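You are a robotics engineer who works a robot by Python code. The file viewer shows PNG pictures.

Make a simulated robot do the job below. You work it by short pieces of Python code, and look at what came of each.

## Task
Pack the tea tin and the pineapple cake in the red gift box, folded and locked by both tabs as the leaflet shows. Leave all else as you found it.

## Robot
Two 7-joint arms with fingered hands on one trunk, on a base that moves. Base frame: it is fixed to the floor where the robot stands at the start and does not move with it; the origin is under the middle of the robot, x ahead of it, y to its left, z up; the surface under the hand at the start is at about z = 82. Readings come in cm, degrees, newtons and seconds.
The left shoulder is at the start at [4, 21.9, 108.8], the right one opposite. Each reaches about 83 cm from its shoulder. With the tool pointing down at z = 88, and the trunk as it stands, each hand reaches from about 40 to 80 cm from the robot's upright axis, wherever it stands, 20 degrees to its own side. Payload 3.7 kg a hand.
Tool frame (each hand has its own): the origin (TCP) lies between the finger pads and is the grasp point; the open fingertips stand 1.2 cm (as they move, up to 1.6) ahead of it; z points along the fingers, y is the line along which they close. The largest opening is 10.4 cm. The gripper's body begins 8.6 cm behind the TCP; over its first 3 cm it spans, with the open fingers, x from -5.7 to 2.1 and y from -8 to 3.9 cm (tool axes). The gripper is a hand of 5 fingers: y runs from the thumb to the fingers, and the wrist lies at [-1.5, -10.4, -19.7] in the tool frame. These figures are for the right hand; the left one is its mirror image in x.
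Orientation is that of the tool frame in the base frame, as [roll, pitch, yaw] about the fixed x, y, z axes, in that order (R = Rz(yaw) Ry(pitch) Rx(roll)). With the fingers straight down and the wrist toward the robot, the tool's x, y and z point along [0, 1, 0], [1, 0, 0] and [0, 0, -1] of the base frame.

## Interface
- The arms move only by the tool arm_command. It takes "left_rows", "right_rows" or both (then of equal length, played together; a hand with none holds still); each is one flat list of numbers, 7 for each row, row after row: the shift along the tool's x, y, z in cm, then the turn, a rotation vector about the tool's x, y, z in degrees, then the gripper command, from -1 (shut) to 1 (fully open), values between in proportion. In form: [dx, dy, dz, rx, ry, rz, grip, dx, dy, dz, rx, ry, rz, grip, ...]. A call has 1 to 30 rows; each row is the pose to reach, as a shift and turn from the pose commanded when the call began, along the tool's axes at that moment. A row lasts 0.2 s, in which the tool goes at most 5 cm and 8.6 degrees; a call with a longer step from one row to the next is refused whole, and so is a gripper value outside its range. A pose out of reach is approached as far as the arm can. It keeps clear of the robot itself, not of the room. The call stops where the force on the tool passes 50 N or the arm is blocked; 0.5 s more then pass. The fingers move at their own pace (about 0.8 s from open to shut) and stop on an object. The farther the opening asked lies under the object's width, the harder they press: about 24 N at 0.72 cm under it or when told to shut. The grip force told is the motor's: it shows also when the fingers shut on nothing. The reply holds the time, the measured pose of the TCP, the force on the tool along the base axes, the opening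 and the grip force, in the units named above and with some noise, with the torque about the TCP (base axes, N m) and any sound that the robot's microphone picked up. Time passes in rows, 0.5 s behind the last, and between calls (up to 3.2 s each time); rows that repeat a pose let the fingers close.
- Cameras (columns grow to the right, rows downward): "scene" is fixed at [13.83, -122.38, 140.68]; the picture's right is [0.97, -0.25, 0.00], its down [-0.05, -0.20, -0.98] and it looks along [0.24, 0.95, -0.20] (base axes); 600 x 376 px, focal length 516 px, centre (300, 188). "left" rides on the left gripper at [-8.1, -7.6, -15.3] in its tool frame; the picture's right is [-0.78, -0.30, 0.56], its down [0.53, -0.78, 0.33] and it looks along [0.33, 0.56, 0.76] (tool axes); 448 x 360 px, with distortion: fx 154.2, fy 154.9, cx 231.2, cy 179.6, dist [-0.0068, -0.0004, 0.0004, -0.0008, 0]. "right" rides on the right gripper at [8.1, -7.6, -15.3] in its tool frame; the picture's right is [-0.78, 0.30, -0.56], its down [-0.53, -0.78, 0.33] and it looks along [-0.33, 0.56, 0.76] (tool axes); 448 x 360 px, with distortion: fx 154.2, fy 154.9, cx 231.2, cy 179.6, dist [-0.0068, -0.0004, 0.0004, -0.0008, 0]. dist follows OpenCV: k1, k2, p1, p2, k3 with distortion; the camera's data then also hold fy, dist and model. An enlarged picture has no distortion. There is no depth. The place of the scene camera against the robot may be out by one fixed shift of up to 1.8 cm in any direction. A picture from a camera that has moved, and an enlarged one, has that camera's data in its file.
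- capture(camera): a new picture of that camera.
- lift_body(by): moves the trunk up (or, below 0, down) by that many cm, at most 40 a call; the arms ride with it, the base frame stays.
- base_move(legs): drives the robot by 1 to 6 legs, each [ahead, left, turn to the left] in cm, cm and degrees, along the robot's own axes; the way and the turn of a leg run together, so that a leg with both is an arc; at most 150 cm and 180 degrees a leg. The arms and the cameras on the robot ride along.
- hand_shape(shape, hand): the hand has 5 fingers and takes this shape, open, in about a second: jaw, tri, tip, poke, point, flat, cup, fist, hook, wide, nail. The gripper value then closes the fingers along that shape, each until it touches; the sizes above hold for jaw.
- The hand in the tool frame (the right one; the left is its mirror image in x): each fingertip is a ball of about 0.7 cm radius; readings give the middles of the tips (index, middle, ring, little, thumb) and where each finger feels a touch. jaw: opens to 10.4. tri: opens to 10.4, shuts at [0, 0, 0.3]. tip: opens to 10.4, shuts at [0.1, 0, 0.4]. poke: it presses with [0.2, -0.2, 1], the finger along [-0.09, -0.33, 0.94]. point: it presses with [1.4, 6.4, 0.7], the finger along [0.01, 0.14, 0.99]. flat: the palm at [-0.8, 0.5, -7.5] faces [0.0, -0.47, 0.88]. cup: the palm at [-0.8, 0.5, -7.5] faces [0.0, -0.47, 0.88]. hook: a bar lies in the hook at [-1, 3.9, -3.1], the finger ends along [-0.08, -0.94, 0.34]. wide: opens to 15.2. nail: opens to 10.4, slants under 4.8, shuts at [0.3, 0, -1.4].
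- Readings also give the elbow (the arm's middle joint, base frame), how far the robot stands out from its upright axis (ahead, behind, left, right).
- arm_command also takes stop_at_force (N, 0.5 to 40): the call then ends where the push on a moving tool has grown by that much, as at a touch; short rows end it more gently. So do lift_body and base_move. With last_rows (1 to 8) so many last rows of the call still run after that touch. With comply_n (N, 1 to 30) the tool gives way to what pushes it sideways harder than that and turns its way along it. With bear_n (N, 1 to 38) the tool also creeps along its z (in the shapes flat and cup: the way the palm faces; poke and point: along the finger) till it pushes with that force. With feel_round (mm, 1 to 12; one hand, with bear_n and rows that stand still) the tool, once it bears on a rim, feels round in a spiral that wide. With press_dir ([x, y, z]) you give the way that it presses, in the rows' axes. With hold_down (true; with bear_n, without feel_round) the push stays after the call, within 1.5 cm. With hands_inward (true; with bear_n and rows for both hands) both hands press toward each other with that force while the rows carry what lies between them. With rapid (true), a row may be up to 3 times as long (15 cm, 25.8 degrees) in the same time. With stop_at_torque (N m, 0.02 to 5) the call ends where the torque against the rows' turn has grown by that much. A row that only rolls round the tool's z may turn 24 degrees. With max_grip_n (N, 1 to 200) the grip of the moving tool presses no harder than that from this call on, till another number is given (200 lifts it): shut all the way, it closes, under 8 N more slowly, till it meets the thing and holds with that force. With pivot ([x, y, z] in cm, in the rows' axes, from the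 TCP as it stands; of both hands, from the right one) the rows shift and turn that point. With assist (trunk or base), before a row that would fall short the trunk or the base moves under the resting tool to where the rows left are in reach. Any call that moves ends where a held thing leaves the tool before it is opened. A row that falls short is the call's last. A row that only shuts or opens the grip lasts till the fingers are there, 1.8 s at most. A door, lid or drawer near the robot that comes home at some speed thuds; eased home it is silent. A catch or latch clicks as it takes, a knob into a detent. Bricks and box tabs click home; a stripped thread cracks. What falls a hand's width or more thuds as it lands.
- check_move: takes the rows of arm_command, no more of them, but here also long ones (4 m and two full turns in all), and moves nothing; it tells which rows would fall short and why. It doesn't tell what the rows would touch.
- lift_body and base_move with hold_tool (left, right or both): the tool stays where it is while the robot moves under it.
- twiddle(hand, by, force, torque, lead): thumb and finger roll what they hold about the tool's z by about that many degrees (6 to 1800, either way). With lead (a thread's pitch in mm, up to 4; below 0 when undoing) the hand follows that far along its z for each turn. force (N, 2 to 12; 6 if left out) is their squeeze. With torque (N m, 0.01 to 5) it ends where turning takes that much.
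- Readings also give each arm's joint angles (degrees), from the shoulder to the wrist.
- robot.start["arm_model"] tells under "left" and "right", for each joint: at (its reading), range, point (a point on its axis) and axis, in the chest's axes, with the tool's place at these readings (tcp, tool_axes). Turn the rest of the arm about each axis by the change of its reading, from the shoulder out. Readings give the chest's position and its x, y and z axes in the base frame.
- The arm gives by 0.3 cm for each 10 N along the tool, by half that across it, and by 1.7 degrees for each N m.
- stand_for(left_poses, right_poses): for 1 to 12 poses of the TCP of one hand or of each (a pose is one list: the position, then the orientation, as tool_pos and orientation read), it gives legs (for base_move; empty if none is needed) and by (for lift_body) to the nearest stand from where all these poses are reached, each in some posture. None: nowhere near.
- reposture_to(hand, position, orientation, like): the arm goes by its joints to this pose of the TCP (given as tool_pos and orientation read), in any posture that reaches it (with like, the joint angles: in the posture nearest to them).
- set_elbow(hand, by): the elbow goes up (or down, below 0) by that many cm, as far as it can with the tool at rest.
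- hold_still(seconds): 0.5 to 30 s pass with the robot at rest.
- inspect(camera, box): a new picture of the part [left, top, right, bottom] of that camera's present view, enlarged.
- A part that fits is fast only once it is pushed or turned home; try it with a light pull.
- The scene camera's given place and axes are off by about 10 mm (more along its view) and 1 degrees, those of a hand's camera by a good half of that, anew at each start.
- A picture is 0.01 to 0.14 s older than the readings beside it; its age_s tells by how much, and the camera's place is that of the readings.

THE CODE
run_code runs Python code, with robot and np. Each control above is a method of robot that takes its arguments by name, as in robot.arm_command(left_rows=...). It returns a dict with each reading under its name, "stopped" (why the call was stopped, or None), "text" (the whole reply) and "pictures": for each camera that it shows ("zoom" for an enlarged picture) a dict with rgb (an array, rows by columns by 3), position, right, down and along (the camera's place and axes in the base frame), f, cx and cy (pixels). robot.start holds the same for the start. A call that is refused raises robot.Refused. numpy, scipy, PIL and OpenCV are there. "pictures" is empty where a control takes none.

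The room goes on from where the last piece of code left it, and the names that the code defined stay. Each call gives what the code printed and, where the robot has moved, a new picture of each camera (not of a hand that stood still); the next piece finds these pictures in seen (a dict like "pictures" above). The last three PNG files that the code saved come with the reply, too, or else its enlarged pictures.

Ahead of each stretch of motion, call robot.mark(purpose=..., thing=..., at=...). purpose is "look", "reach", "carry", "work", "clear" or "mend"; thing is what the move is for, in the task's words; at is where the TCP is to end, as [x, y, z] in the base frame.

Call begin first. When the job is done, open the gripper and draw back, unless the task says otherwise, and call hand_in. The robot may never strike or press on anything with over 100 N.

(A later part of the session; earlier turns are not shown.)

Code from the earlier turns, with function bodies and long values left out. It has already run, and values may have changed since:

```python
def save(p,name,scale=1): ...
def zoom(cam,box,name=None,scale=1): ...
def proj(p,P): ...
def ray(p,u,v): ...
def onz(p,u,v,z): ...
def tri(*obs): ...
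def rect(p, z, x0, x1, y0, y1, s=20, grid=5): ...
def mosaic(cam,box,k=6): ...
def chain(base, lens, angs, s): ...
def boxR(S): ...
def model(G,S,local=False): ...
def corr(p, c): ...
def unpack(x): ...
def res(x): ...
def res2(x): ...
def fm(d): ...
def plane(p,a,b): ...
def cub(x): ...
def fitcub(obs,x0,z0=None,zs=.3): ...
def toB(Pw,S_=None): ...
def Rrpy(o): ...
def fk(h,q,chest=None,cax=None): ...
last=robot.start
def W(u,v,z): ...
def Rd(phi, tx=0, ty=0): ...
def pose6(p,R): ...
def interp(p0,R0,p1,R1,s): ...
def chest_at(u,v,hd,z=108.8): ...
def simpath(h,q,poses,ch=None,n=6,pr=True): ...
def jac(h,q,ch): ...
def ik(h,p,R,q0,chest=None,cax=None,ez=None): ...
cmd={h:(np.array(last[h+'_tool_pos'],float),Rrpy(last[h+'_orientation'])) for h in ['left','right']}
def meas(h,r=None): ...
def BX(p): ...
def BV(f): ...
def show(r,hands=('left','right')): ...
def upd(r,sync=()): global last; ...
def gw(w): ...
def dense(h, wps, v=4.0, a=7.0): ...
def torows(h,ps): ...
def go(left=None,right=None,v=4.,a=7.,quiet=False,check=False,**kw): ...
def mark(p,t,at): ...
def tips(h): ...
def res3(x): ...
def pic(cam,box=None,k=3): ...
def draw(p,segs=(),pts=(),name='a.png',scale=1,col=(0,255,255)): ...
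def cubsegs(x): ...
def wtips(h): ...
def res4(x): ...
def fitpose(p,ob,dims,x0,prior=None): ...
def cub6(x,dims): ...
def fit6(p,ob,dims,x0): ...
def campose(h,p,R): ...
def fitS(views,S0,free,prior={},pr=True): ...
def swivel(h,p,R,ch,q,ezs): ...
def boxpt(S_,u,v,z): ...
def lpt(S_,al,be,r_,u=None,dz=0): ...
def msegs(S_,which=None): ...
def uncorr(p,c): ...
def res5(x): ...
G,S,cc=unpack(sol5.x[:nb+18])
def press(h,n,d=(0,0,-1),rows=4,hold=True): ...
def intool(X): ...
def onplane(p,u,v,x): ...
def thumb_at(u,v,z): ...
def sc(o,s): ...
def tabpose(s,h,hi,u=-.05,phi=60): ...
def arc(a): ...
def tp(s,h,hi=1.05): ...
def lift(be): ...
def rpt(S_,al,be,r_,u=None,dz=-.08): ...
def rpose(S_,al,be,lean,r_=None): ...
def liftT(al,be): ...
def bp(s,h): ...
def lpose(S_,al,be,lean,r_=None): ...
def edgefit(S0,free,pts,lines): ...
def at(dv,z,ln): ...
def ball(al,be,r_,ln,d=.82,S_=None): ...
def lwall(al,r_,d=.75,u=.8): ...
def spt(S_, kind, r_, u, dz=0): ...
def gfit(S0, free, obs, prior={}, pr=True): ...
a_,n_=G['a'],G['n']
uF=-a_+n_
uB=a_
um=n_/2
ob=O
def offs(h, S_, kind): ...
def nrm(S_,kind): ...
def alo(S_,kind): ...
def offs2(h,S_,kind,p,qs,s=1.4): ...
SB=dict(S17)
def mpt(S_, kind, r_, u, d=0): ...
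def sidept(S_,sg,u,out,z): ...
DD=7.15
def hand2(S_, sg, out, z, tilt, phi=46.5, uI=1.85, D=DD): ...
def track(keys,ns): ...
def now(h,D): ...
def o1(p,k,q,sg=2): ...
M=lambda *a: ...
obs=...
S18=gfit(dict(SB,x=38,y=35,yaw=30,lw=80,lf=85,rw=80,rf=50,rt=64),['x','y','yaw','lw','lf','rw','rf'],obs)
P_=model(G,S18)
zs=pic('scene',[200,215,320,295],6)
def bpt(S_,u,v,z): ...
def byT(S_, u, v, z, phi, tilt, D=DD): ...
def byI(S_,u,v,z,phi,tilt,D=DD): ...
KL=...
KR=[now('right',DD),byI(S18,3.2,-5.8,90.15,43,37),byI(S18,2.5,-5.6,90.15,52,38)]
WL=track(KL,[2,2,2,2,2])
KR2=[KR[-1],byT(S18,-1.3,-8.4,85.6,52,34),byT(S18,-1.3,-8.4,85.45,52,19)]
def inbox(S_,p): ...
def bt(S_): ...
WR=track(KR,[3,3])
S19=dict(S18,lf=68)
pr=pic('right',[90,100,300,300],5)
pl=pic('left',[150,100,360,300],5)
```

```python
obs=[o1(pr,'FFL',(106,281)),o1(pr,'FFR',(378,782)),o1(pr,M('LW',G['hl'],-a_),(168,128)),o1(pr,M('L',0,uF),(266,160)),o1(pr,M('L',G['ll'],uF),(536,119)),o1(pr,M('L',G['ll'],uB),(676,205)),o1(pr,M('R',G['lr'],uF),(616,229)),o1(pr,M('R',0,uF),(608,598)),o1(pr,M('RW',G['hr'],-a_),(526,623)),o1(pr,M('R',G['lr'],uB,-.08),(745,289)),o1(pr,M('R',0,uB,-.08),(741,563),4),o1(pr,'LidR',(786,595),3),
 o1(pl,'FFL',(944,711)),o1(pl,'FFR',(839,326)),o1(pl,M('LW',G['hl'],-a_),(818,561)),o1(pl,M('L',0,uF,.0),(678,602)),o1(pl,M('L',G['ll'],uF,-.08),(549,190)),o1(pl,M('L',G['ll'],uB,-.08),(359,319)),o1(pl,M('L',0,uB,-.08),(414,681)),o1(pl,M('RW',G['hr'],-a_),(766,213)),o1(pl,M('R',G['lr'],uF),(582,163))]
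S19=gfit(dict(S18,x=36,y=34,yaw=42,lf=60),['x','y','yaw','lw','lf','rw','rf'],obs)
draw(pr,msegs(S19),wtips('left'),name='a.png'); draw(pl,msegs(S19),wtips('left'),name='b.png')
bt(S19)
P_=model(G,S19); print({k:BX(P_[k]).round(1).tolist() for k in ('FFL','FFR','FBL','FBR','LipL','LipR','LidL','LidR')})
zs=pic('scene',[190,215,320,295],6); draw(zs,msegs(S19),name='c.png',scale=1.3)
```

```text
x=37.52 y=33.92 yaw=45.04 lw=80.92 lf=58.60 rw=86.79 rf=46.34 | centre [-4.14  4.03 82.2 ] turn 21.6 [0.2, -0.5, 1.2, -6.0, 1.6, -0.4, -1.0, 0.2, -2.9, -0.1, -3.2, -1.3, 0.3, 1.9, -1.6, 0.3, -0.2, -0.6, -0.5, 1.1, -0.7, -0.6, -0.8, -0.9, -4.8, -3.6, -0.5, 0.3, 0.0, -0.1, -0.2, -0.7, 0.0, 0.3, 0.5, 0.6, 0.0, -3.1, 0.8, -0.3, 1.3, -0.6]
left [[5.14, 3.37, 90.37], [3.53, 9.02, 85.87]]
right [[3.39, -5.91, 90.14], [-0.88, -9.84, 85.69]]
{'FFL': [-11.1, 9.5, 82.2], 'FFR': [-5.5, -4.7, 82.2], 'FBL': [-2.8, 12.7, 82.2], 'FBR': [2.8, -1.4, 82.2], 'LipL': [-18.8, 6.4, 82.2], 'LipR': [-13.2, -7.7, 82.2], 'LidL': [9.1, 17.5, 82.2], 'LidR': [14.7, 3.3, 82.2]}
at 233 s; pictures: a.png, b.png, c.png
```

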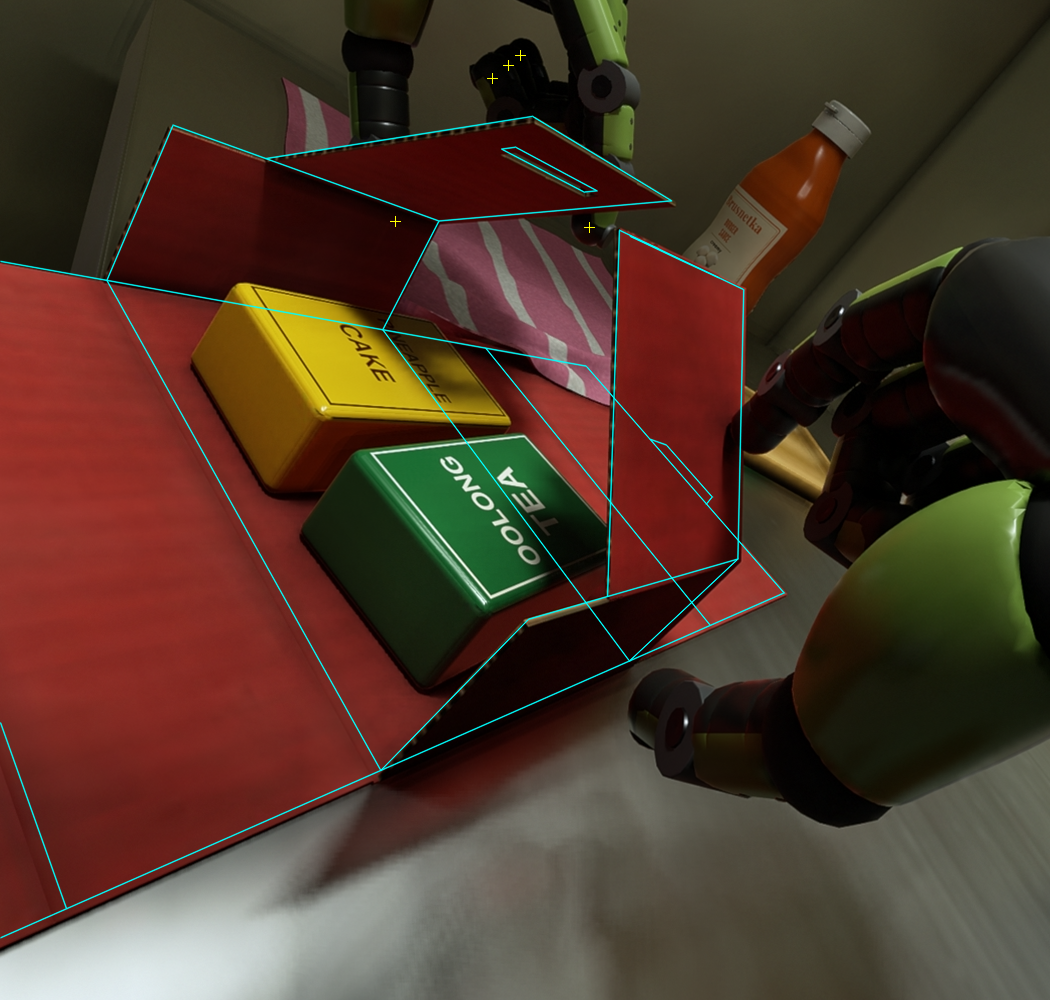

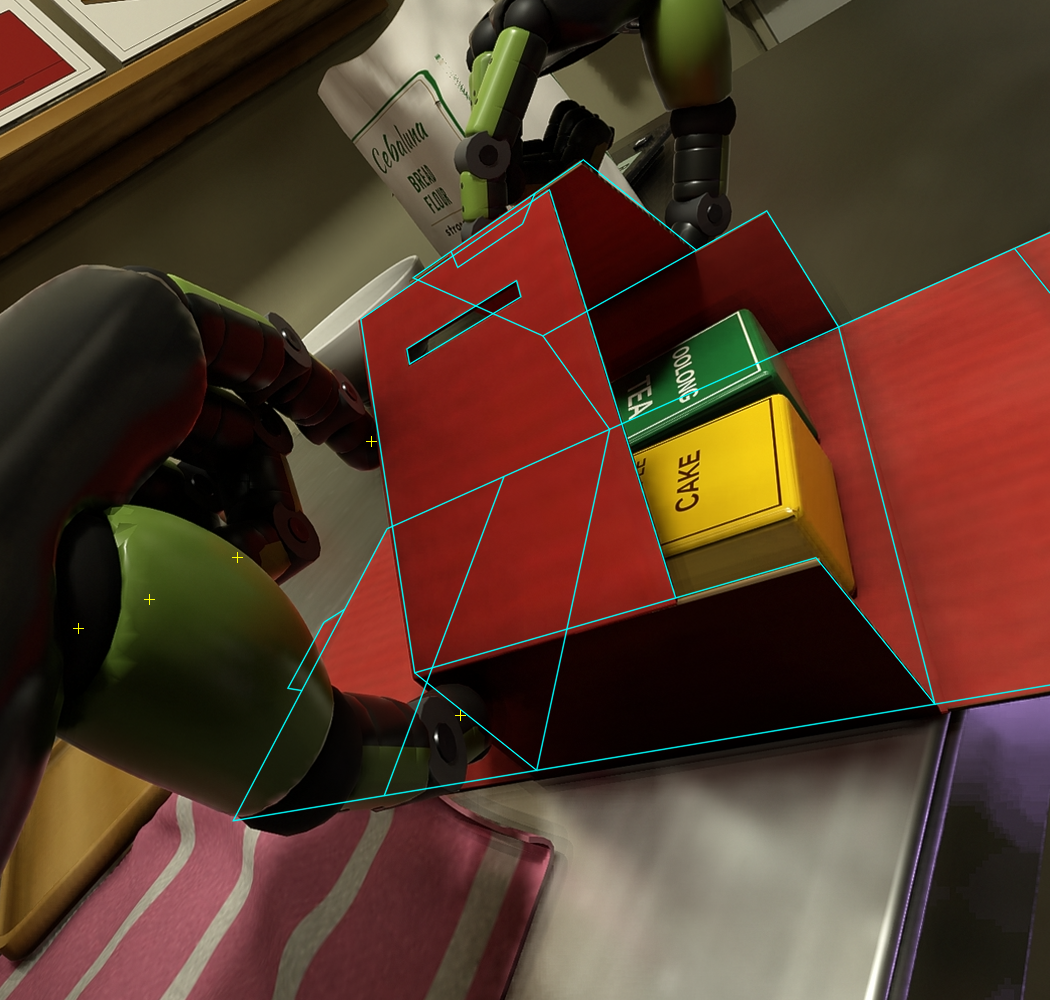

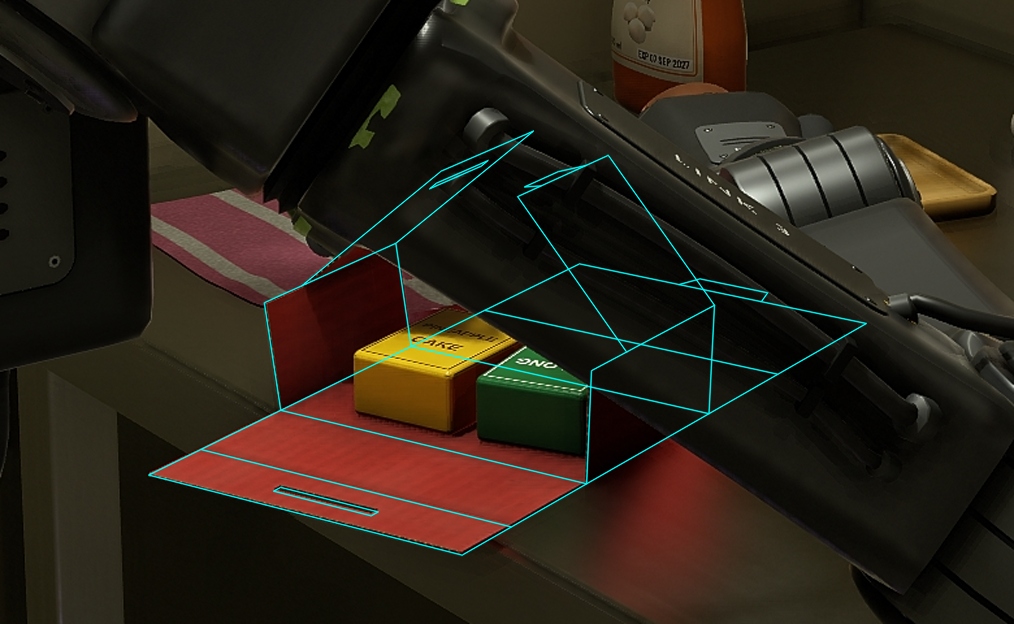

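```python
for h in ('left','right'): cmd[h]=(cmd[h][0]+(meas(h)[0]-cmd[h][0])*.5,cmd[h][1])
b_=G['b']; D2=5.6
KL=[now('left',DD),byI(S19,5.8,6.0,90.2,-72,35),byI(S19,5.9,9.3,90.0,-72,30),byI(S19,5.6,11.7,89.9,-76,27),byI(S19,1.5,11.6,89.7,-84,27,D2)]
KR=[now('right',DD),byI(S19,3.4,-8.6,90.7,50,36),byI(S19,3.4,-11.6,90.7,60,34),byI(S19,3.0,-14.0,90.6,72,32),byI(S19,1.5,-13.9,90.5,84,31,D2)]
WL=track(KL,[2,2,2,3]); WR=track(KR,[2,2,2,3])
def sk(sg,out,z,tilt,S_=None,u=1.5,phi=84): return byI(S_ or S19,u,sg*(b_+out),z,-sg*phi,tilt,D2)
KL2=[KL[-1],sk(1,1.2,89.5,32),sk(1,-0.9,88.9,38),sk(1,-2.2,88.3,36),sk(1,-3.5,87.9,29),sk(1,-4.3,87.65,24.6)]
KR2=[KR[-1],sk(-1,3.6,90.7,36),sk(-1,1.2,90.6,42),sk(-1,-1.0,90.2,46),sk(-1,-2.5,89.8,46),sk(-1,-3.3,89.4,43),sk(-1,-4.3,87.8,24.6)]
for K in (KL+KL2,KR+KR2):
    for I,R,D in K: print(inbox(S19,I).round(1),inbox(S19,I-R[:,1]*D).round(1),end=' | ')
    print()
AL=WL+track(KL2,[2]*5); AR=WR+track(KR2,[2]*5+[3])
go(left=AL,right=AR,a=8.4,check=True)
simpath('left',np.array(last['left_joint angles'],float),[(w[0],w[1]) for w in AL[2::3]],n=4)
simpath('right',np.array(last['right_joint angles'],float),[(w[0],w[1]) for w in AR[2::3]+AR[-1:]],n=6)
```

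```text
[ 5.1  3.5 90.4] [ 3.6  8.8 85.9] | [ 5.8  6.  90.2] [ 4.  11.6 86.1] | [ 5.9  9.3 90. ] [ 4.  15.2 86.4] | [ 5.6 11.7 89.9] [ 4.1 17.9 86.7] | [ 1.5 11.6 89.7] [ 1.  16.6 87.2] | [ 1.5 11.6 89.7] [ 1.  16.6 87.2] | [ 1.5  8.8 89.5] [ 1.  13.5 86.5] | [ 1.5  6.7 88.9] [ 1.  11.1 85.5] | [ 1.5  5.4 88.3] [ 1.   9.9 85. ] | [ 1.5  4.1 87.9] [ 1.   9.  85.2] | [ 1.5  3.3 87.6] [ 1.   8.4 85.3] | 
[ 3.4 -5.9 90.1] [-0.7 -9.8 85.7] | [ 3.4 -8.6 90.7] [ -0.3 -13.   86.5] | [  3.4 -11.6  90.7] [  0.4 -16.7  86.7] | [  3.  -14.   90.6] [  1.1 -19.8  86.8] | [  1.5 -13.9  90.5] [  1.  -18.7  87.6] | [  1.5 -13.9  90.5] [  1.  -18.7  87.6] | [  1.5 -11.2  90.7] [  1.  -15.7  87.4] | [ 1.5 -8.8 90.6] [  1.1 -12.9  86.9] | [ 1.5 -6.6 90.2] [  1.1 -10.5  86.2] | [ 1.5 -5.1 89.8] [ 1.1 -9.  85.8] | [ 1.5 -4.3 89.4] [ 1.1 -8.4 85.6] | [ 1.5 -3.3 87.8] [ 1.  -8.4 85.5] | 
22 rows every row is in reach
left fingertips at the last pose, as now bent (base frame): [[36.8, 36.7, 87.8], [32.9, 41.0, 90.8], [33.4, 42.7, 91.4], [33.8, 43.8, 92.0], [31.6, 40.9, 84.9]]
right fingertips at the last pose, as now bent (base frame): [[40.5, 33.1, 88.1], [44.7, 29.3, 91.1], [46.4, 29.7, 91.7], [47.5, 30.1, 92.3], [44.7, 27.9, 85.2]]
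[ -9.  34.  20. 114.  93. -66. -54.] err 0.0 elbow [-43.  30.  90.] wrist [-15.  32.  99.] max v 30
[-10.  40.  23. 110.  97. -73. -56.] err 0.0 elbow [-43.  33.  93.] wrist [-15.  36. 101.] max v 33
[-12.  41.  23. 113. 101. -77. -60.] err 0.0 elbow [-43.  33.  93.] wrist [-16.  35. 102.] max v 33
[-10.  34.  19. 111. 102. -74. -64.] err 0.0 elbow [-43.  30.  90.] wrist [-15.  33.  98.] max v 33
[ -8.  32.  15. 111. 100. -71. -65.] err 0.01 elbow [-42.  29.  90.] wrist [-14.  31.  97.] max v 33
[ -4.  36.   9. 115.  90. -70. -53.] err 0.0 elbow [-40.  30.  91.] wrist [-13.  28. 100.] max v 33
[  94.   31. -129.   98. -119.  -21. -158.] err 0.01 elbow [-12. -47. 117.] wrist [ -1. -26.  99.] max v -47
[ 101.   21. -145.   79. -141.  -49. -133.] err 0.0 elbow [-10. -42. 120.] wrist [  7. -30. 100.] max v -42
[ 100.   16. -146.   70. -149.  -62. -128.] err 0.0 elbow [-10. -40. 120.] wrist [ 10. -28. 101.] max v -40
[  96.   13. -144.   69. -141.  -63. -133.] err 0.01 elbow [ -9. -38. 118.] wrist [  9. -26.  98.] max v -38
[  91.   11. -142.   67. -136.  -65. -138.] err 0.01 elbow [ -9. -37. 115.] wrist [  7. -24.  95.] max v -37
[  91.    9. -142.   68. -135.  -62. -138.] err 0.0 elbow [ -9. -36. 115.] wrist [  7. -22.  95.] max v -36
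[  99.    5. -144.   74. -139.  -50. -133.] err 0.0 elbow [ -9. -34. 119.] wrist [  6. -19.  99.] max v -34
[ 102.    3. -145.   76. -142.  -45. -129.] err 0.01 elbow [ -9. -33. 121.] wrist [  5. -17. 101.] max v -33
at 233 s; pictures: scene
```

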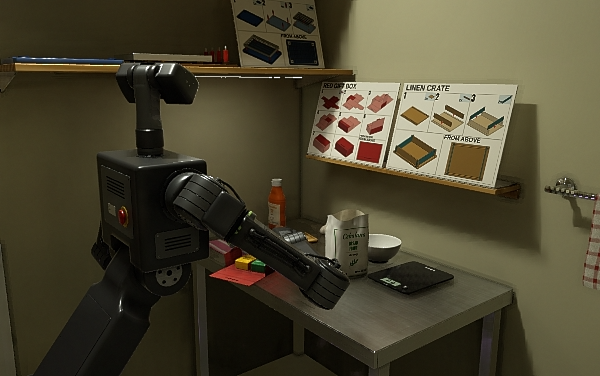

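```python
KL=[now('left',DD),byI(S19,5.8,6.0,90.2,-70,33),byI(S19,5.9,9.3,90.0,-70,27),byI(S19,5.6,11.7,89.9,-72,22),byI(S19,1.65,11.7,89.7,-75,22,D2)]
KR=[now('right',DD),byI(S19,3.4,-8.4,90.7,45,36),byI(S19,3.4,-11.2,90.7,48,34),byI(S19,3.2,-13.3,90.6,51,32),byI(S19,1.95,-13.3,90.6,55,31,D2)]
WL=track(KL,[2,2,2,3]); WR=track(KR,[2,2,2,3])
def skl(S_,out,z,tilt,u=1.65): return byI(S_,u,b_+out,z,-75,tilt,D2)
def skr(S_,out,z,tilt,u=1.95): return byI(S_,u,-b_-out,z,55,tilt,D2)
LK=[(1.2,89.5,30),(-0.9,88.9,37),(-2.2,88.3,35),(-3.4,87.9,29),(-4.15,87.65,24.6)]
RK=[(3.0,90.5,37),(0.8,90.25,42),(-0.8,89.9,44),(-2.0,89.5,42),(-2.85,89.1,37)]
AL=WL+track([KL[-1]]+[skl(S19,*k) for k in LK],[2]*5); AR=WR+track([KR[-1]]+[skr(S19,*k) for k in RK+[(-3.4,87.8,24.6)]],[2]*6)
go(left=AL,right=AR,a=8.4,check=True)
simpath('left',np.array(last['left_joint angles'],float),[(w[0],w[1]) for w in AL[2::3]],n=4)
simpath('right',np.array(last['right_joint angles'],float),[(w[0],w[1]) for w in AR[2::3]+AR[-1:]],n=6)
w=WR[-1]; print([BX(w[0]+w[1]@np.array(t)).round(1).tolist() for t in ([-5.8,3,-4],[-5.8,4,-9],[-5.8,-4,-12.9])])
```

```text
21 rows every row is in reach
left fingertips at the last pose, as now bent (base frame): [[36.9, 37.0, 87.8], [32.3, 40.7, 90.8], [32.6, 42.4, 91.4], [32.8, 43.5, 92.0], [31.1, 40.4, 84.9]]
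right fingertips at the last pose, as now bent (base frame): [[41.8, 33.0, 88.1], [43.6, 27.5, 91.1], [45.3, 27.1, 91.7], [46.5, 26.9, 92.3], [42.9, 26.4, 85.2]]
[-10.  35.  19. 116.  89. -65. -49.] err 0.0 elbow [-43.  30.  91.] wrist [-15.  31. 100.] max v 30
[-11.  42.  22. 115.  91. -71. -47.] err 0.0 elbow [-43.  33.  93.] wrist [-15.  34. 103.] max v 33
[-16.  41.  25. 121.  92. -72. -48.] err 0.01 elbow [-45.  33.  93.] wrist [-18.  33. 103.] max v 33
[-15.  32.  22. 118.  94. -67. -57.] err 0.0 elbow [-46.  29.  90.] wrist [-18.  31.  99.] max v 33
[-14.  29.  18. 118.  92. -64. -58.] err 0.01 elbow [-45.  27.  89.] wrist [-17.  29.  97.] max v 33
[-10.  33.  12. 121.  82. -65. -46.] err 0.0 elbow [-43.  29.  90.] wrist [-15.  26. 100.] max v 33
[  69.   40.  -96.  105. -122.    5. -169.] err 0.0 elbow [-16. -51. 107.] wrist [ -5. -25.  99.] max v -49
[  97.   34. -131.  101. -116.  -18. -160.] err 0.0 elbow [-13. -49. 118.] wrist [ -2. -29. 100.] max v -49
[ 101.   31. -137.  100. -120.  -22. -153.] err 0.01 elbow [-13. -48. 120.] wrist [ -1. -29. 101.] max v -48
[  89.   33. -125.  100. -115.  -22. -166.] err 0.0 elbow [-13. -48. 114.] wrist [ -3. -26.  97.] max v -48
[  80.   32. -117.   99. -116.  -21. -171.] err 0.0 elbow [-13. -48. 110.] wrist [ -4. -24.  95.] max v -48
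[  77.   32. -111.  100. -117.  -11. -171.] err 0.01 elbow [-13. -47. 109.] wrist [ -4. -22.  96.] max v -47
[  82.   27. -109.  102. -112.    8. -171.] err 0.0 elbow [-12. -45. 111.] wrist [ -4. -19. 101.] max v -45
[  82.   27. -109.  102. -112.    8. -171.] err 0.0 elbow [-12. -45. 111.] wrist [ -4. -19. 101.] max v -45
[[7.7, -11.0, 94.4], [7.3, -12.6, 99.2], [5.3, -21.3, 98.4]]
at 233 s; pictures: scene
```

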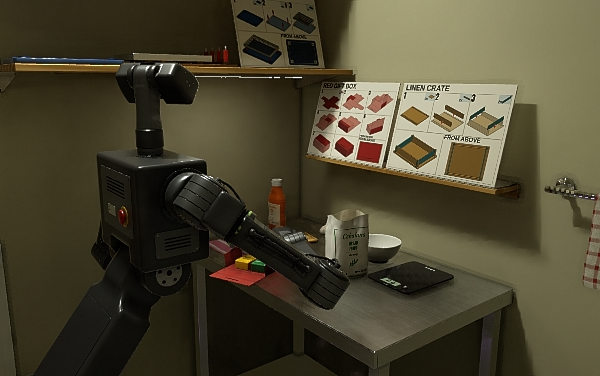

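```python
KR=[now('right',DD),byI(S19,3.4,-8.4,90.7,43,36),byI(S19,3.4,-11.2,90.8,42,35),byI(S19,3.2,-13.5,90.9,41,34),byI(S19,2.2,-14.6,91.4,40,34,D2)]
WR=track(KR,[2,2,2,3])
mark('mend','side walls of the red gift box',WL[-1][0])
r=go(left=WL,right=WR,a=8.4)
bt(S19)
S20=dict(S19,lw=45,lf=60,rw=43,rf=32)
pr=pic('right',[60,100,300,320],4); pl=pic('left',[170,80,410,300],4)
draw(pr,msegs(S20),name='a.png'); draw(pl,msegs(S20),name='b.png')
```

```text
t 235.6 stopped None
left tcp [-8.58 17.55 88.97] err [-0.05 -0.16  0.01] 0.4 F [-0.2 -0.9  0.4] w 4.15 g 0.1 elbow [-45.  32.  93.] q [-16  40  26 122  91 -72 -47]
right tcp [  2.15 -11.04  90.07] err [ 0.07 -0.1  -0.04] 0.2 F [ 0.2  0.4 -0.4] w 3.89 g 0.0 elbow [-20. -55. 106.] q [  64   48  -88  112 -136   10 -156]
  > left joints allow a turn about the tool's z of: [170.0, -60.0]
  > right joints allow a turn about the tool's z of: [40.0, -80.0]
left [[1.56, 11.78, 89.73], [0.14, 16.64, 87.64]]
right [[2.0, -14.93, 91.13], [-1.11, -17.51, 88.47]]
at 236 s; pictures: scene, right, left, a.png, b.png
```

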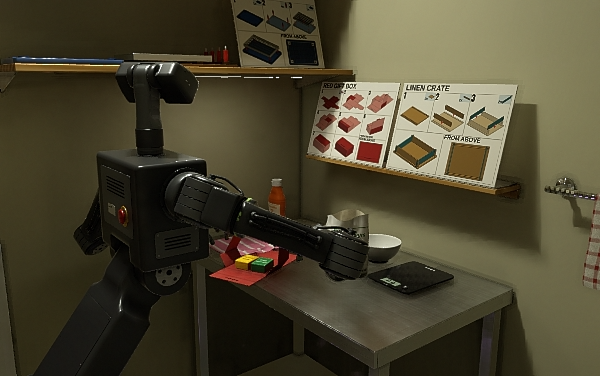

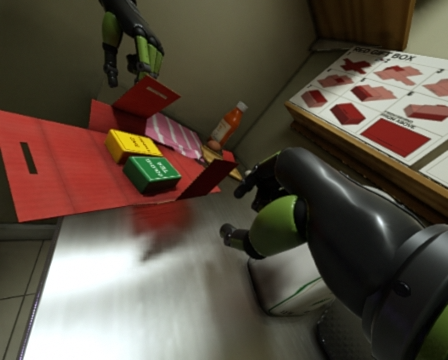

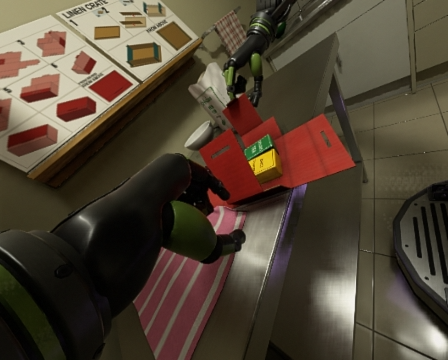

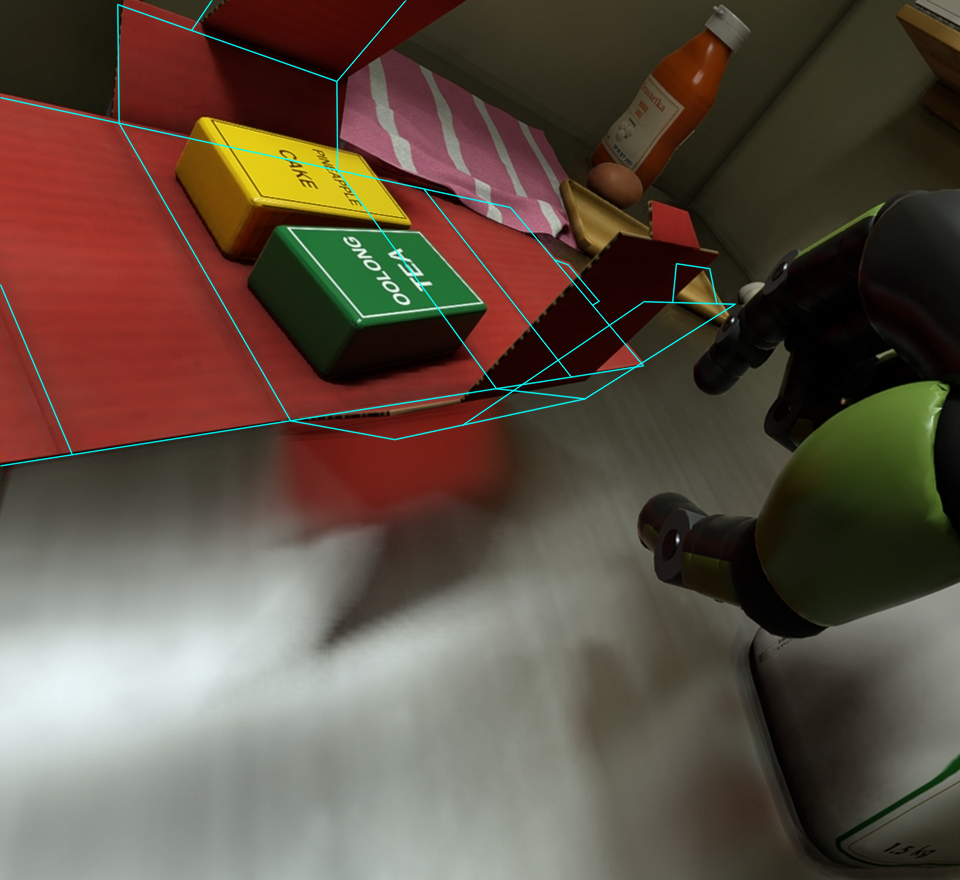

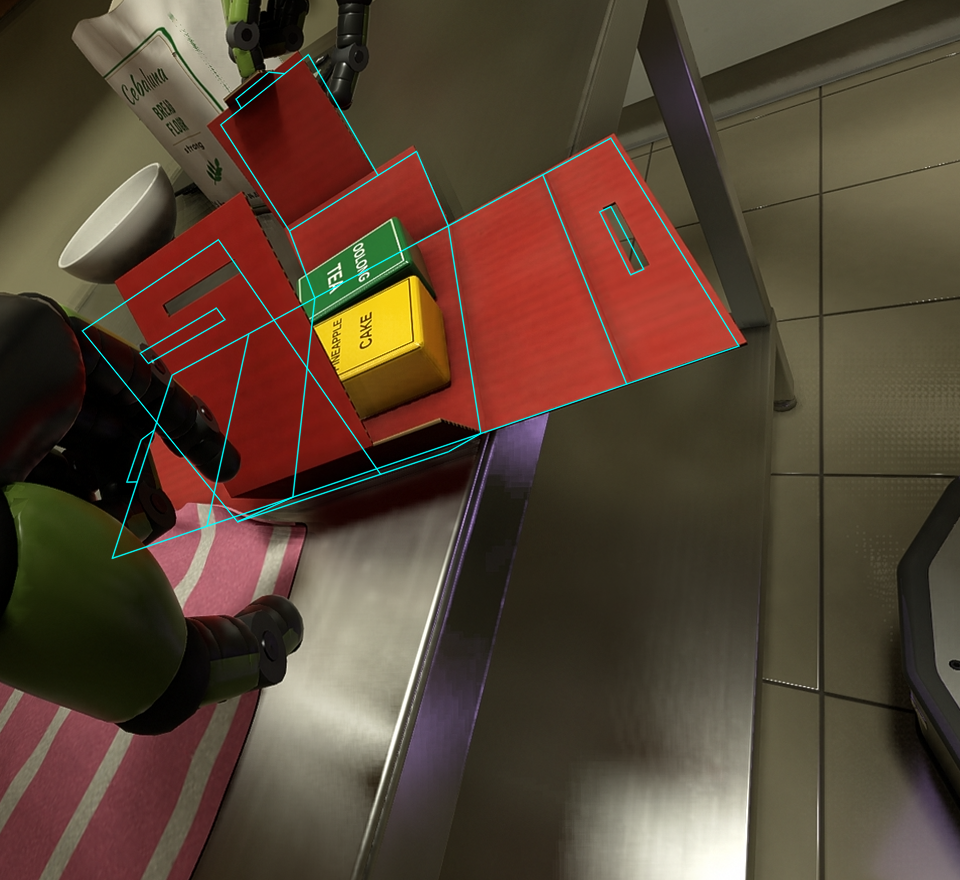

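```python
obs=[o1(pr,'FFL',(111,121)),o1(pr,'FFR',(291,421)),o1(pr,M('R',0,uF),(466,398)),o1(pr,M('RW',G['hr'],-a_),(388,412)),o1(pr,M('R',G['lr'],uF),(619,234)),o1(pr,M('R',G['lr'],uB),(716,251)),o1(pr,M('RT',G['tl'],um-G['rtt']),(650,201)),o1(pr,M('RT',G['tl'],um+G['rtt']),(689,211)),
 o1(pl,'FFL',(481,433)),o1(pl,'FFR',(450,224)),o1(pl,'LipL',(746,342)),o1(pl,'LipR',(615,134)),o1(pl,M('LW',G['hl'],-a_),(440,419)),o1(pl,M('L',0,uF,.0),(372,446)),o1(pl,M('L',G['ll'],uF,-.08),(245,192)),o1(pl,M('L',G['ll'],uB,-.08),(116,283)),o1(pl,M('L',0,uB,-.08),(230,497)),o1(pl,M('RW',G['hr'],-a_),(413,146)),o1(pl,M('R',G['lr'],uF),(301,51)),o1(pl,M('R',G['lr'],uB),(208,124))]
S20=gfit(dict(S20,lw=58,rw=54),['x','y','yaw','lw','lf','rw','rf','rt'],obs); bt(S20)
I,R,D=skr(S20,5.0,90.8,33); pT=I-R@np.array([0,D/2,.33])
q0=np.array(last['right_joint angles'],float)
for seed in ([40,35,-55,115,30,-45,15],[25,25,-40,115,20,-55,20],[50,45,-70,110,45,-30,20]):
    q1,e=ik('right',pT,R,np.array(seed,float)); print(q1.round(0),round(e,2),'elbow',toB(fk('right',q1)[2][3]).round(0))
    for s in np.linspace(0,1,7):
        T,A,pts=fk('right',q0+(q1-q0)*s); print('   ',toB(T).round(1),[toB(T+A@np.array(t)).round(0).tolist() for t in ([-5.8,3,-4],[-5.8,4,-9],[0,3,1],[8.1,-7.6,-15.3])])
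```

```text
x=37.46 y=33.81 yaw=45.09 lw=58.40 lf=61.88 rw=54.30 rf=29.78 rt=53.38 | centre [-4.24  3.95 82.2 ] turn 21.6 [2.0, 0.8, -2.0, 0.5, -4.2, -0.1, 0.3, -1.5, -1.2, -0.5, -1.2, 1.1, 1.0, 0.6, -0.8, 1.2, 1.2, -0.9, -0.2, 0.0, -1.7, 0.4, -1.2, 0.9, 0.5, 0.0, 1.2, -1.3, -0.5, 1.1, 0.5, 0.1, 1.3, -0.7, 0.3, 0.6, -1.2, 0.4, -0.1, 0.8]
left [[1.69, 11.81, 89.73], [0.27, 16.68, 87.64]]
right [[2.1, -14.89, 91.13], [-1.01, -17.47, 88.47]]
[ 50.  40. -66. 100. 105. -31. -48.] 0.0 elbow [-20. -51. 100.]
    [  1.9 -10.8  90.3] [[7.0, -13.0, 95.0], [6.0, -15.0, 100.0], [3.0, -8.0, 91.0], [-12.0, -20.0, 99.0]]
    [ 0.3 -7.4 96.3] [[6.0, -12.0, 94.0], [8.0, -16.0, 97.0], [3.0, -6.0, 97.0], [-7.0, -20.0, 108.0]]
    [  4.8  -8.1 102.5] [[5.0, -10.0, 95.0], [6.0, -15.0, 94.0], [7.0, -7.0, 101.0], [2.0, -26.0, 109.0]]
    [ 11.6 -12.  102.4] [[6.0, -10.0, 97.0], [4.0, -13.0, 94.0], [13.0, -10.0, 100.0], [7.0, -30.0, 101.0]]
    [ 14.4 -15.   95.7] [[9.0, -11.0, 98.0], [4.0, -11.0, 97.0], [15.0, -12.0, 94.0], [3.0, -30.0, 92.0]]
    [ 10.1 -13.7  88.9] [[10.0, -11.0, 96.0], [5.0, -11.0, 99.0], [10.0, -11.0, 89.0], [-5.0, -25.0, 90.0]]
    [ 1.6 -9.1 89.6] [[7.0, -10.0, 95.0], [7.0, -12.0, 99.0], [2.0, -6.0, 90.0], [-10.0, -22.0, 98.0]]
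[ 41.  36. -53. 101.  96. -40. -46.] 0.0 elbow [-22. -49.  97.]
    [  1.9 -10.8  90.3] [[7.0, -13.0, 95.0], [6.0, -15.0, 100.0], [3.0, -8.0, 91.0], [-12.0, -20.0, 99.0]]
    [ 0.6 -6.9 97.5] [[6.0, -12.0, 95.0], [8.0, -16.0, 98.0], [3.0, -5.0, 98.0], [-7.0, -20.0, 108.0]]
    [  5.7  -8.1 104.5] [[6.0, -10.0, 97.0], [7.0, -15.0, 95.0], [8.0, -7.0, 104.0], [2.0, -26.0, 110.0]]
    [ 13.  -12.9 104.2] [[8.0, -10.0, 99.0], [6.0, -13.0, 95.0], [15.0, -11.0, 102.0], [7.0, -31.0, 102.0]]
    [ 15.9 -16.2  96.6] [[10.0, -11.0, 99.0], [6.0, -11.0, 98.0], [17.0, -14.0, 95.0], [3.0, -30.0, 92.0]]
    [ 11.  -14.3  88.9] [[11.0, -12.0, 96.0], [7.0, -12.0, 99.0], [11.0, -11.0, 89.0], [-5.0, -25.0, 91.0]]
    [ 1.6 -9.1 89.6] [[7.0, -10.0, 95.0], [7.0, -12.0, 99.0], [2.0, -6.0, 90.0], [-10.0, -22.0, 98.0]]
[ 57.  42. -76. 100. 113. -26. -53.] 0.0 elbow [-19. -52. 103.]
    [  1.9 -10.8  90.3] [[7.0, -13.0, 95.0], [6.0, -15.0, 100.0], [3.0, -8.0, 91.0], [-12.0, -20.0, 99.0]]
    [ 0.  -7.7 95.5] [[6.0, -12.0, 93.0], [7.0, -16.0, 96.0], [3.0, -6.0, 96.0], [-7.0, -20.0, 108.0]]
    [  4.1  -8.  101.2] [[4.0, -11.0, 94.0], [5.0, -15.0, 93.0], [7.0, -7.0, 100.0], [2.0, -25.0, 109.0]]
    [ 10.5 -11.3 101.1] [[5.0, -10.0, 96.0], [3.0, -13.0, 93.0], [12.0, -9.0, 99.0], [7.0, -30.0, 101.0]]
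    [ 13.3 -14.1  95.1] [[7.0, -10.0, 97.0], [2.0, -11.0, 96.0], [13.0, -11.0, 93.0], [3.0, -30.0, 92.0]]
    [  9.3 -13.2  88.9] [[9.0, -11.0, 96.0], [5.0, -11.0, 99.0], [9.0, -10.0, 89.0], [-5.0, -25.0, 90.0]]
    [ 1.6 -9.1 89.6] [[7.0, -10.0, 95.0], [7.0, -12.0, 99.0], [2.0, -6.0, 90.0], [-10.0, -22.0, 98.0]]
at 236 s; pictures: none, as the robot has not moved
```

```python
zr=pic('right',[195,135,255,185],6); save(zr,'a.png',2.5)
zl=pic('left',[212,82,262,132],6); save(zl,'b.png',2.5)
zs=pic('scene',[262,238,302,272],6); save(zs,'c.png',3.5)
```

```text
at 236 s; pictures: a.png, b.png, c.png
```

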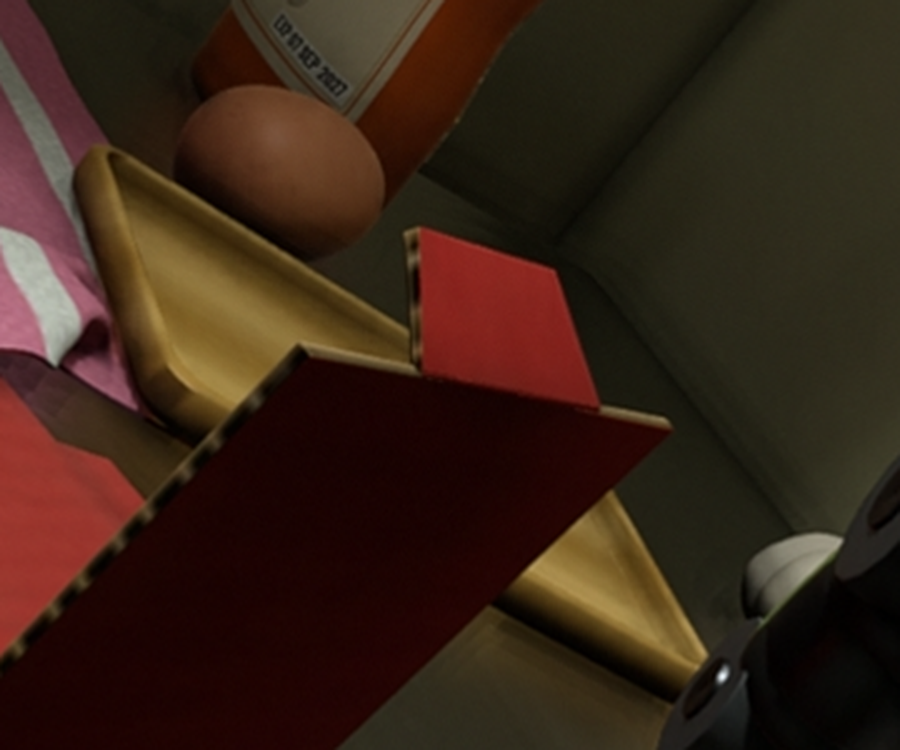

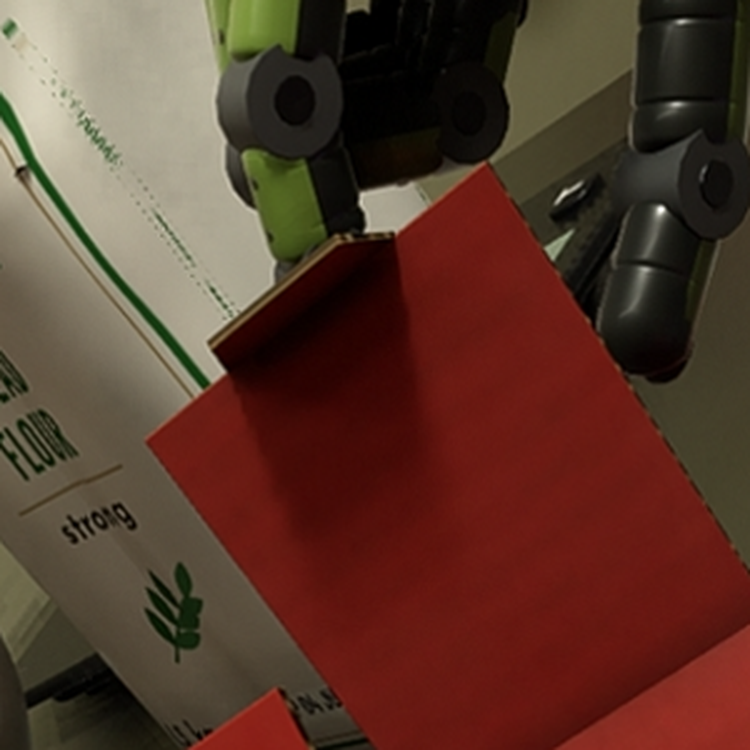

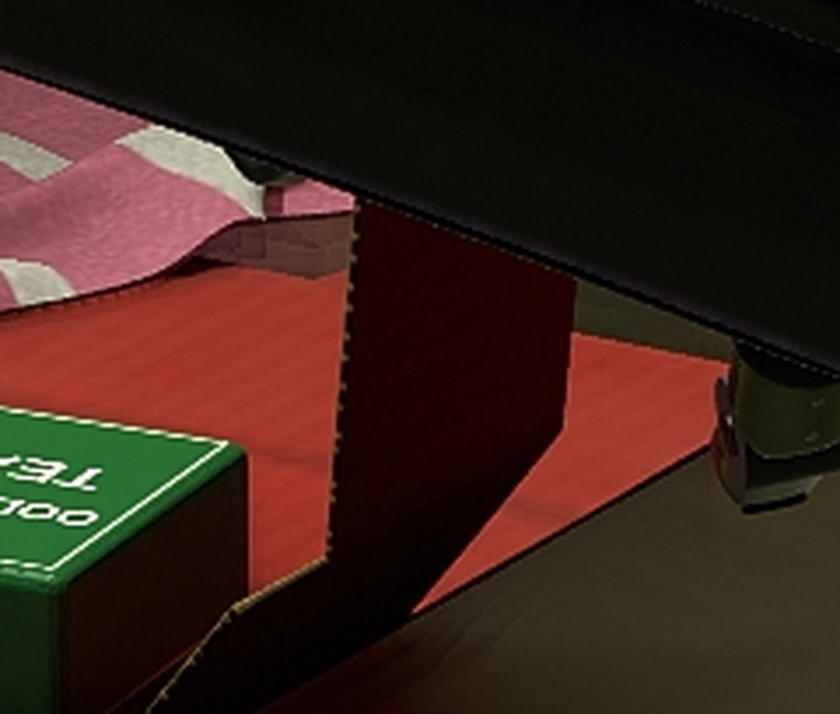

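```python
oa=[ob(zr,M('RT',G['tl'],um-G['rtt']),(412,232),2.5,1),ob(zr,M('RT',G['tl'],um+G['rtt'],-.08),(554,270),2.5,1),ob(zr,M('RT',0,um-G['rtb']),(417,370),2.5,1),ob(zr,M('RT',0,um+G['rtb'],-.08),(599,408),2.5,1),ob(zr,M('R',G['lr'],uF),(302,350),2.5,1),ob(zr,M('R',G['lr'],uB),(668,425),2.5,1)]
ob_=[ob(zl,M('RT',G['tl'],um-G['rtt']),(337,237),2.5,1),ob(zl,M('RT',G['tl'],um+G['rtt']),(212,343),2.5,1),ob(zl,M('RT',0,um-G['rtb']),(393,236),2.5,1),ob(zl,M('R',G['lr'],uF,.08),(486,163),2.5,1),ob(zl,M('R',G['lr'],uB,.08),(147,441),2.5,1)]
for o in (oa,ob_): S_=gfit(S20,['x','y','z','rt'],o)
```

```text
x=37.42 y=33.47 z=82.38 rt=63.84 | centre [-4.42  3.66 82.38] turn 21.6 [0.0, 1.0, 0.6, 1.9, -0.4, 0.3, 1.2, -0.8, -0.5, -1.4, -0.3, -0.5]
x=37.71 y=33.68 z=82.22 rt=60.94 | centre [-4.07  3.73 82.22] turn 21.6 [-0.2, 0.4, -1.1, 0.1, 0.8, 0.2, 0.1, -0.1, 0.2, -0.9]
at 236 s; pictures: none, as the robot has not moved
```

```python
for h in ('left','right'): cmd[h]=(cmd[h][0]+(meas(h)[0]-cmd[h][0])*.5,cmd[h][1])
DL=5.55; DR=6.0
def skl(S_,out,z,tilt,u=1.1): return byI(S_,u,b_+out,z,-80,tilt,DL)
def skr(S_,out,z,tilt,u=1.8): return byI(S_,u,-b_-out,z,45,tilt,DR)
KL=[now('left',DL)]+[skl(S20,*k) for k in [(1.7,89.5,29),(-0.6,88.95,36),(-2.2,88.3,35),(-3.4,87.9,29),(-4.15,87.65,24.6)]]
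KR=[now('right',5.3)]+[skr(S20,*k) for k in [(4.2,90.6,34),(2.2,90.3,38),(0.3,90.0,42),(-1.2,89.7,42),(-2.1,89.4,38),(-2.65,89.1,35)]]
WL=[(w[0],w[1],None,1) for w in track(KL,[3,2,2,2,2])]; WR=track(KR,[3,2,2,2,2,1])
WR=[(w[0],w[1],gw(DR-1.4+.1),1) for w in WR]
go(left=WL,right=WR,a=8.4,check=True)
mark('work','side walls and flaps of the red gift box',WR[-1][0])
r=go(left=WL,right=WR,a=8.4)
bt(S20)
S21=dict(S20,lw=90,lf=90,rw=90,rf=65,rt=62)
pr=pic('right',[90,100,300,300],5); pl=pic('left',[170,100,380,300],5)
draw(pr,msegs(S21),name='a.png'); draw(pl,msegs(S21),name='b.png')
```

```text
12 rows every row is in reach
left fingertips at the last pose, as now bent (base frame): [[35.6, 37.1, 87.5], [32.2, 40.6, 90.8], [32.6, 42.2, 91.4], [32.9, 43.3, 92.0], [31.6, 39.9, 85.3]]
right fingertips at the last pose, as now bent (base frame): [[42.2, 31.0, 88.9], [43.1, 25.8, 91.4], [44.7, 25.1, 91.9], [45.9, 24.6, 92.4], [42.2, 27.0, 86.0]]
t 238.7 stopped None
left tcp [-5.92  9.78 86.81] err [-0.03 -0.05  0.02] 0.6 F [0.4 0.2 0.2] w 4.26 g 0.1 elbow [-42.  30.  90.] q [ -7  35   9 121  82 -68 -46]
right tcp [-1.83 -2.5  87.83] err [-0.04 -0.08  0.18] 0.2 F [1.  0.3 1. ] w 4.77 g 0.0 elbow [-19. -49.  99.] q [  52   35  -79  110 -143   18 -160]
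  > left joints allow a turn about the tool's z of: [180.0, -110.0]
  > right joints allow a turn about the tool's z of: [30.0, -100.0]
left [[1.08, 3.37, 87.62], [0.15, 8.5, 85.36]]
right [[1.79, -4.89, 89.21], [-1.87, -8.67, 85.74]]
at 239 s; pictures: scene, right, left, a.png, b.png
```

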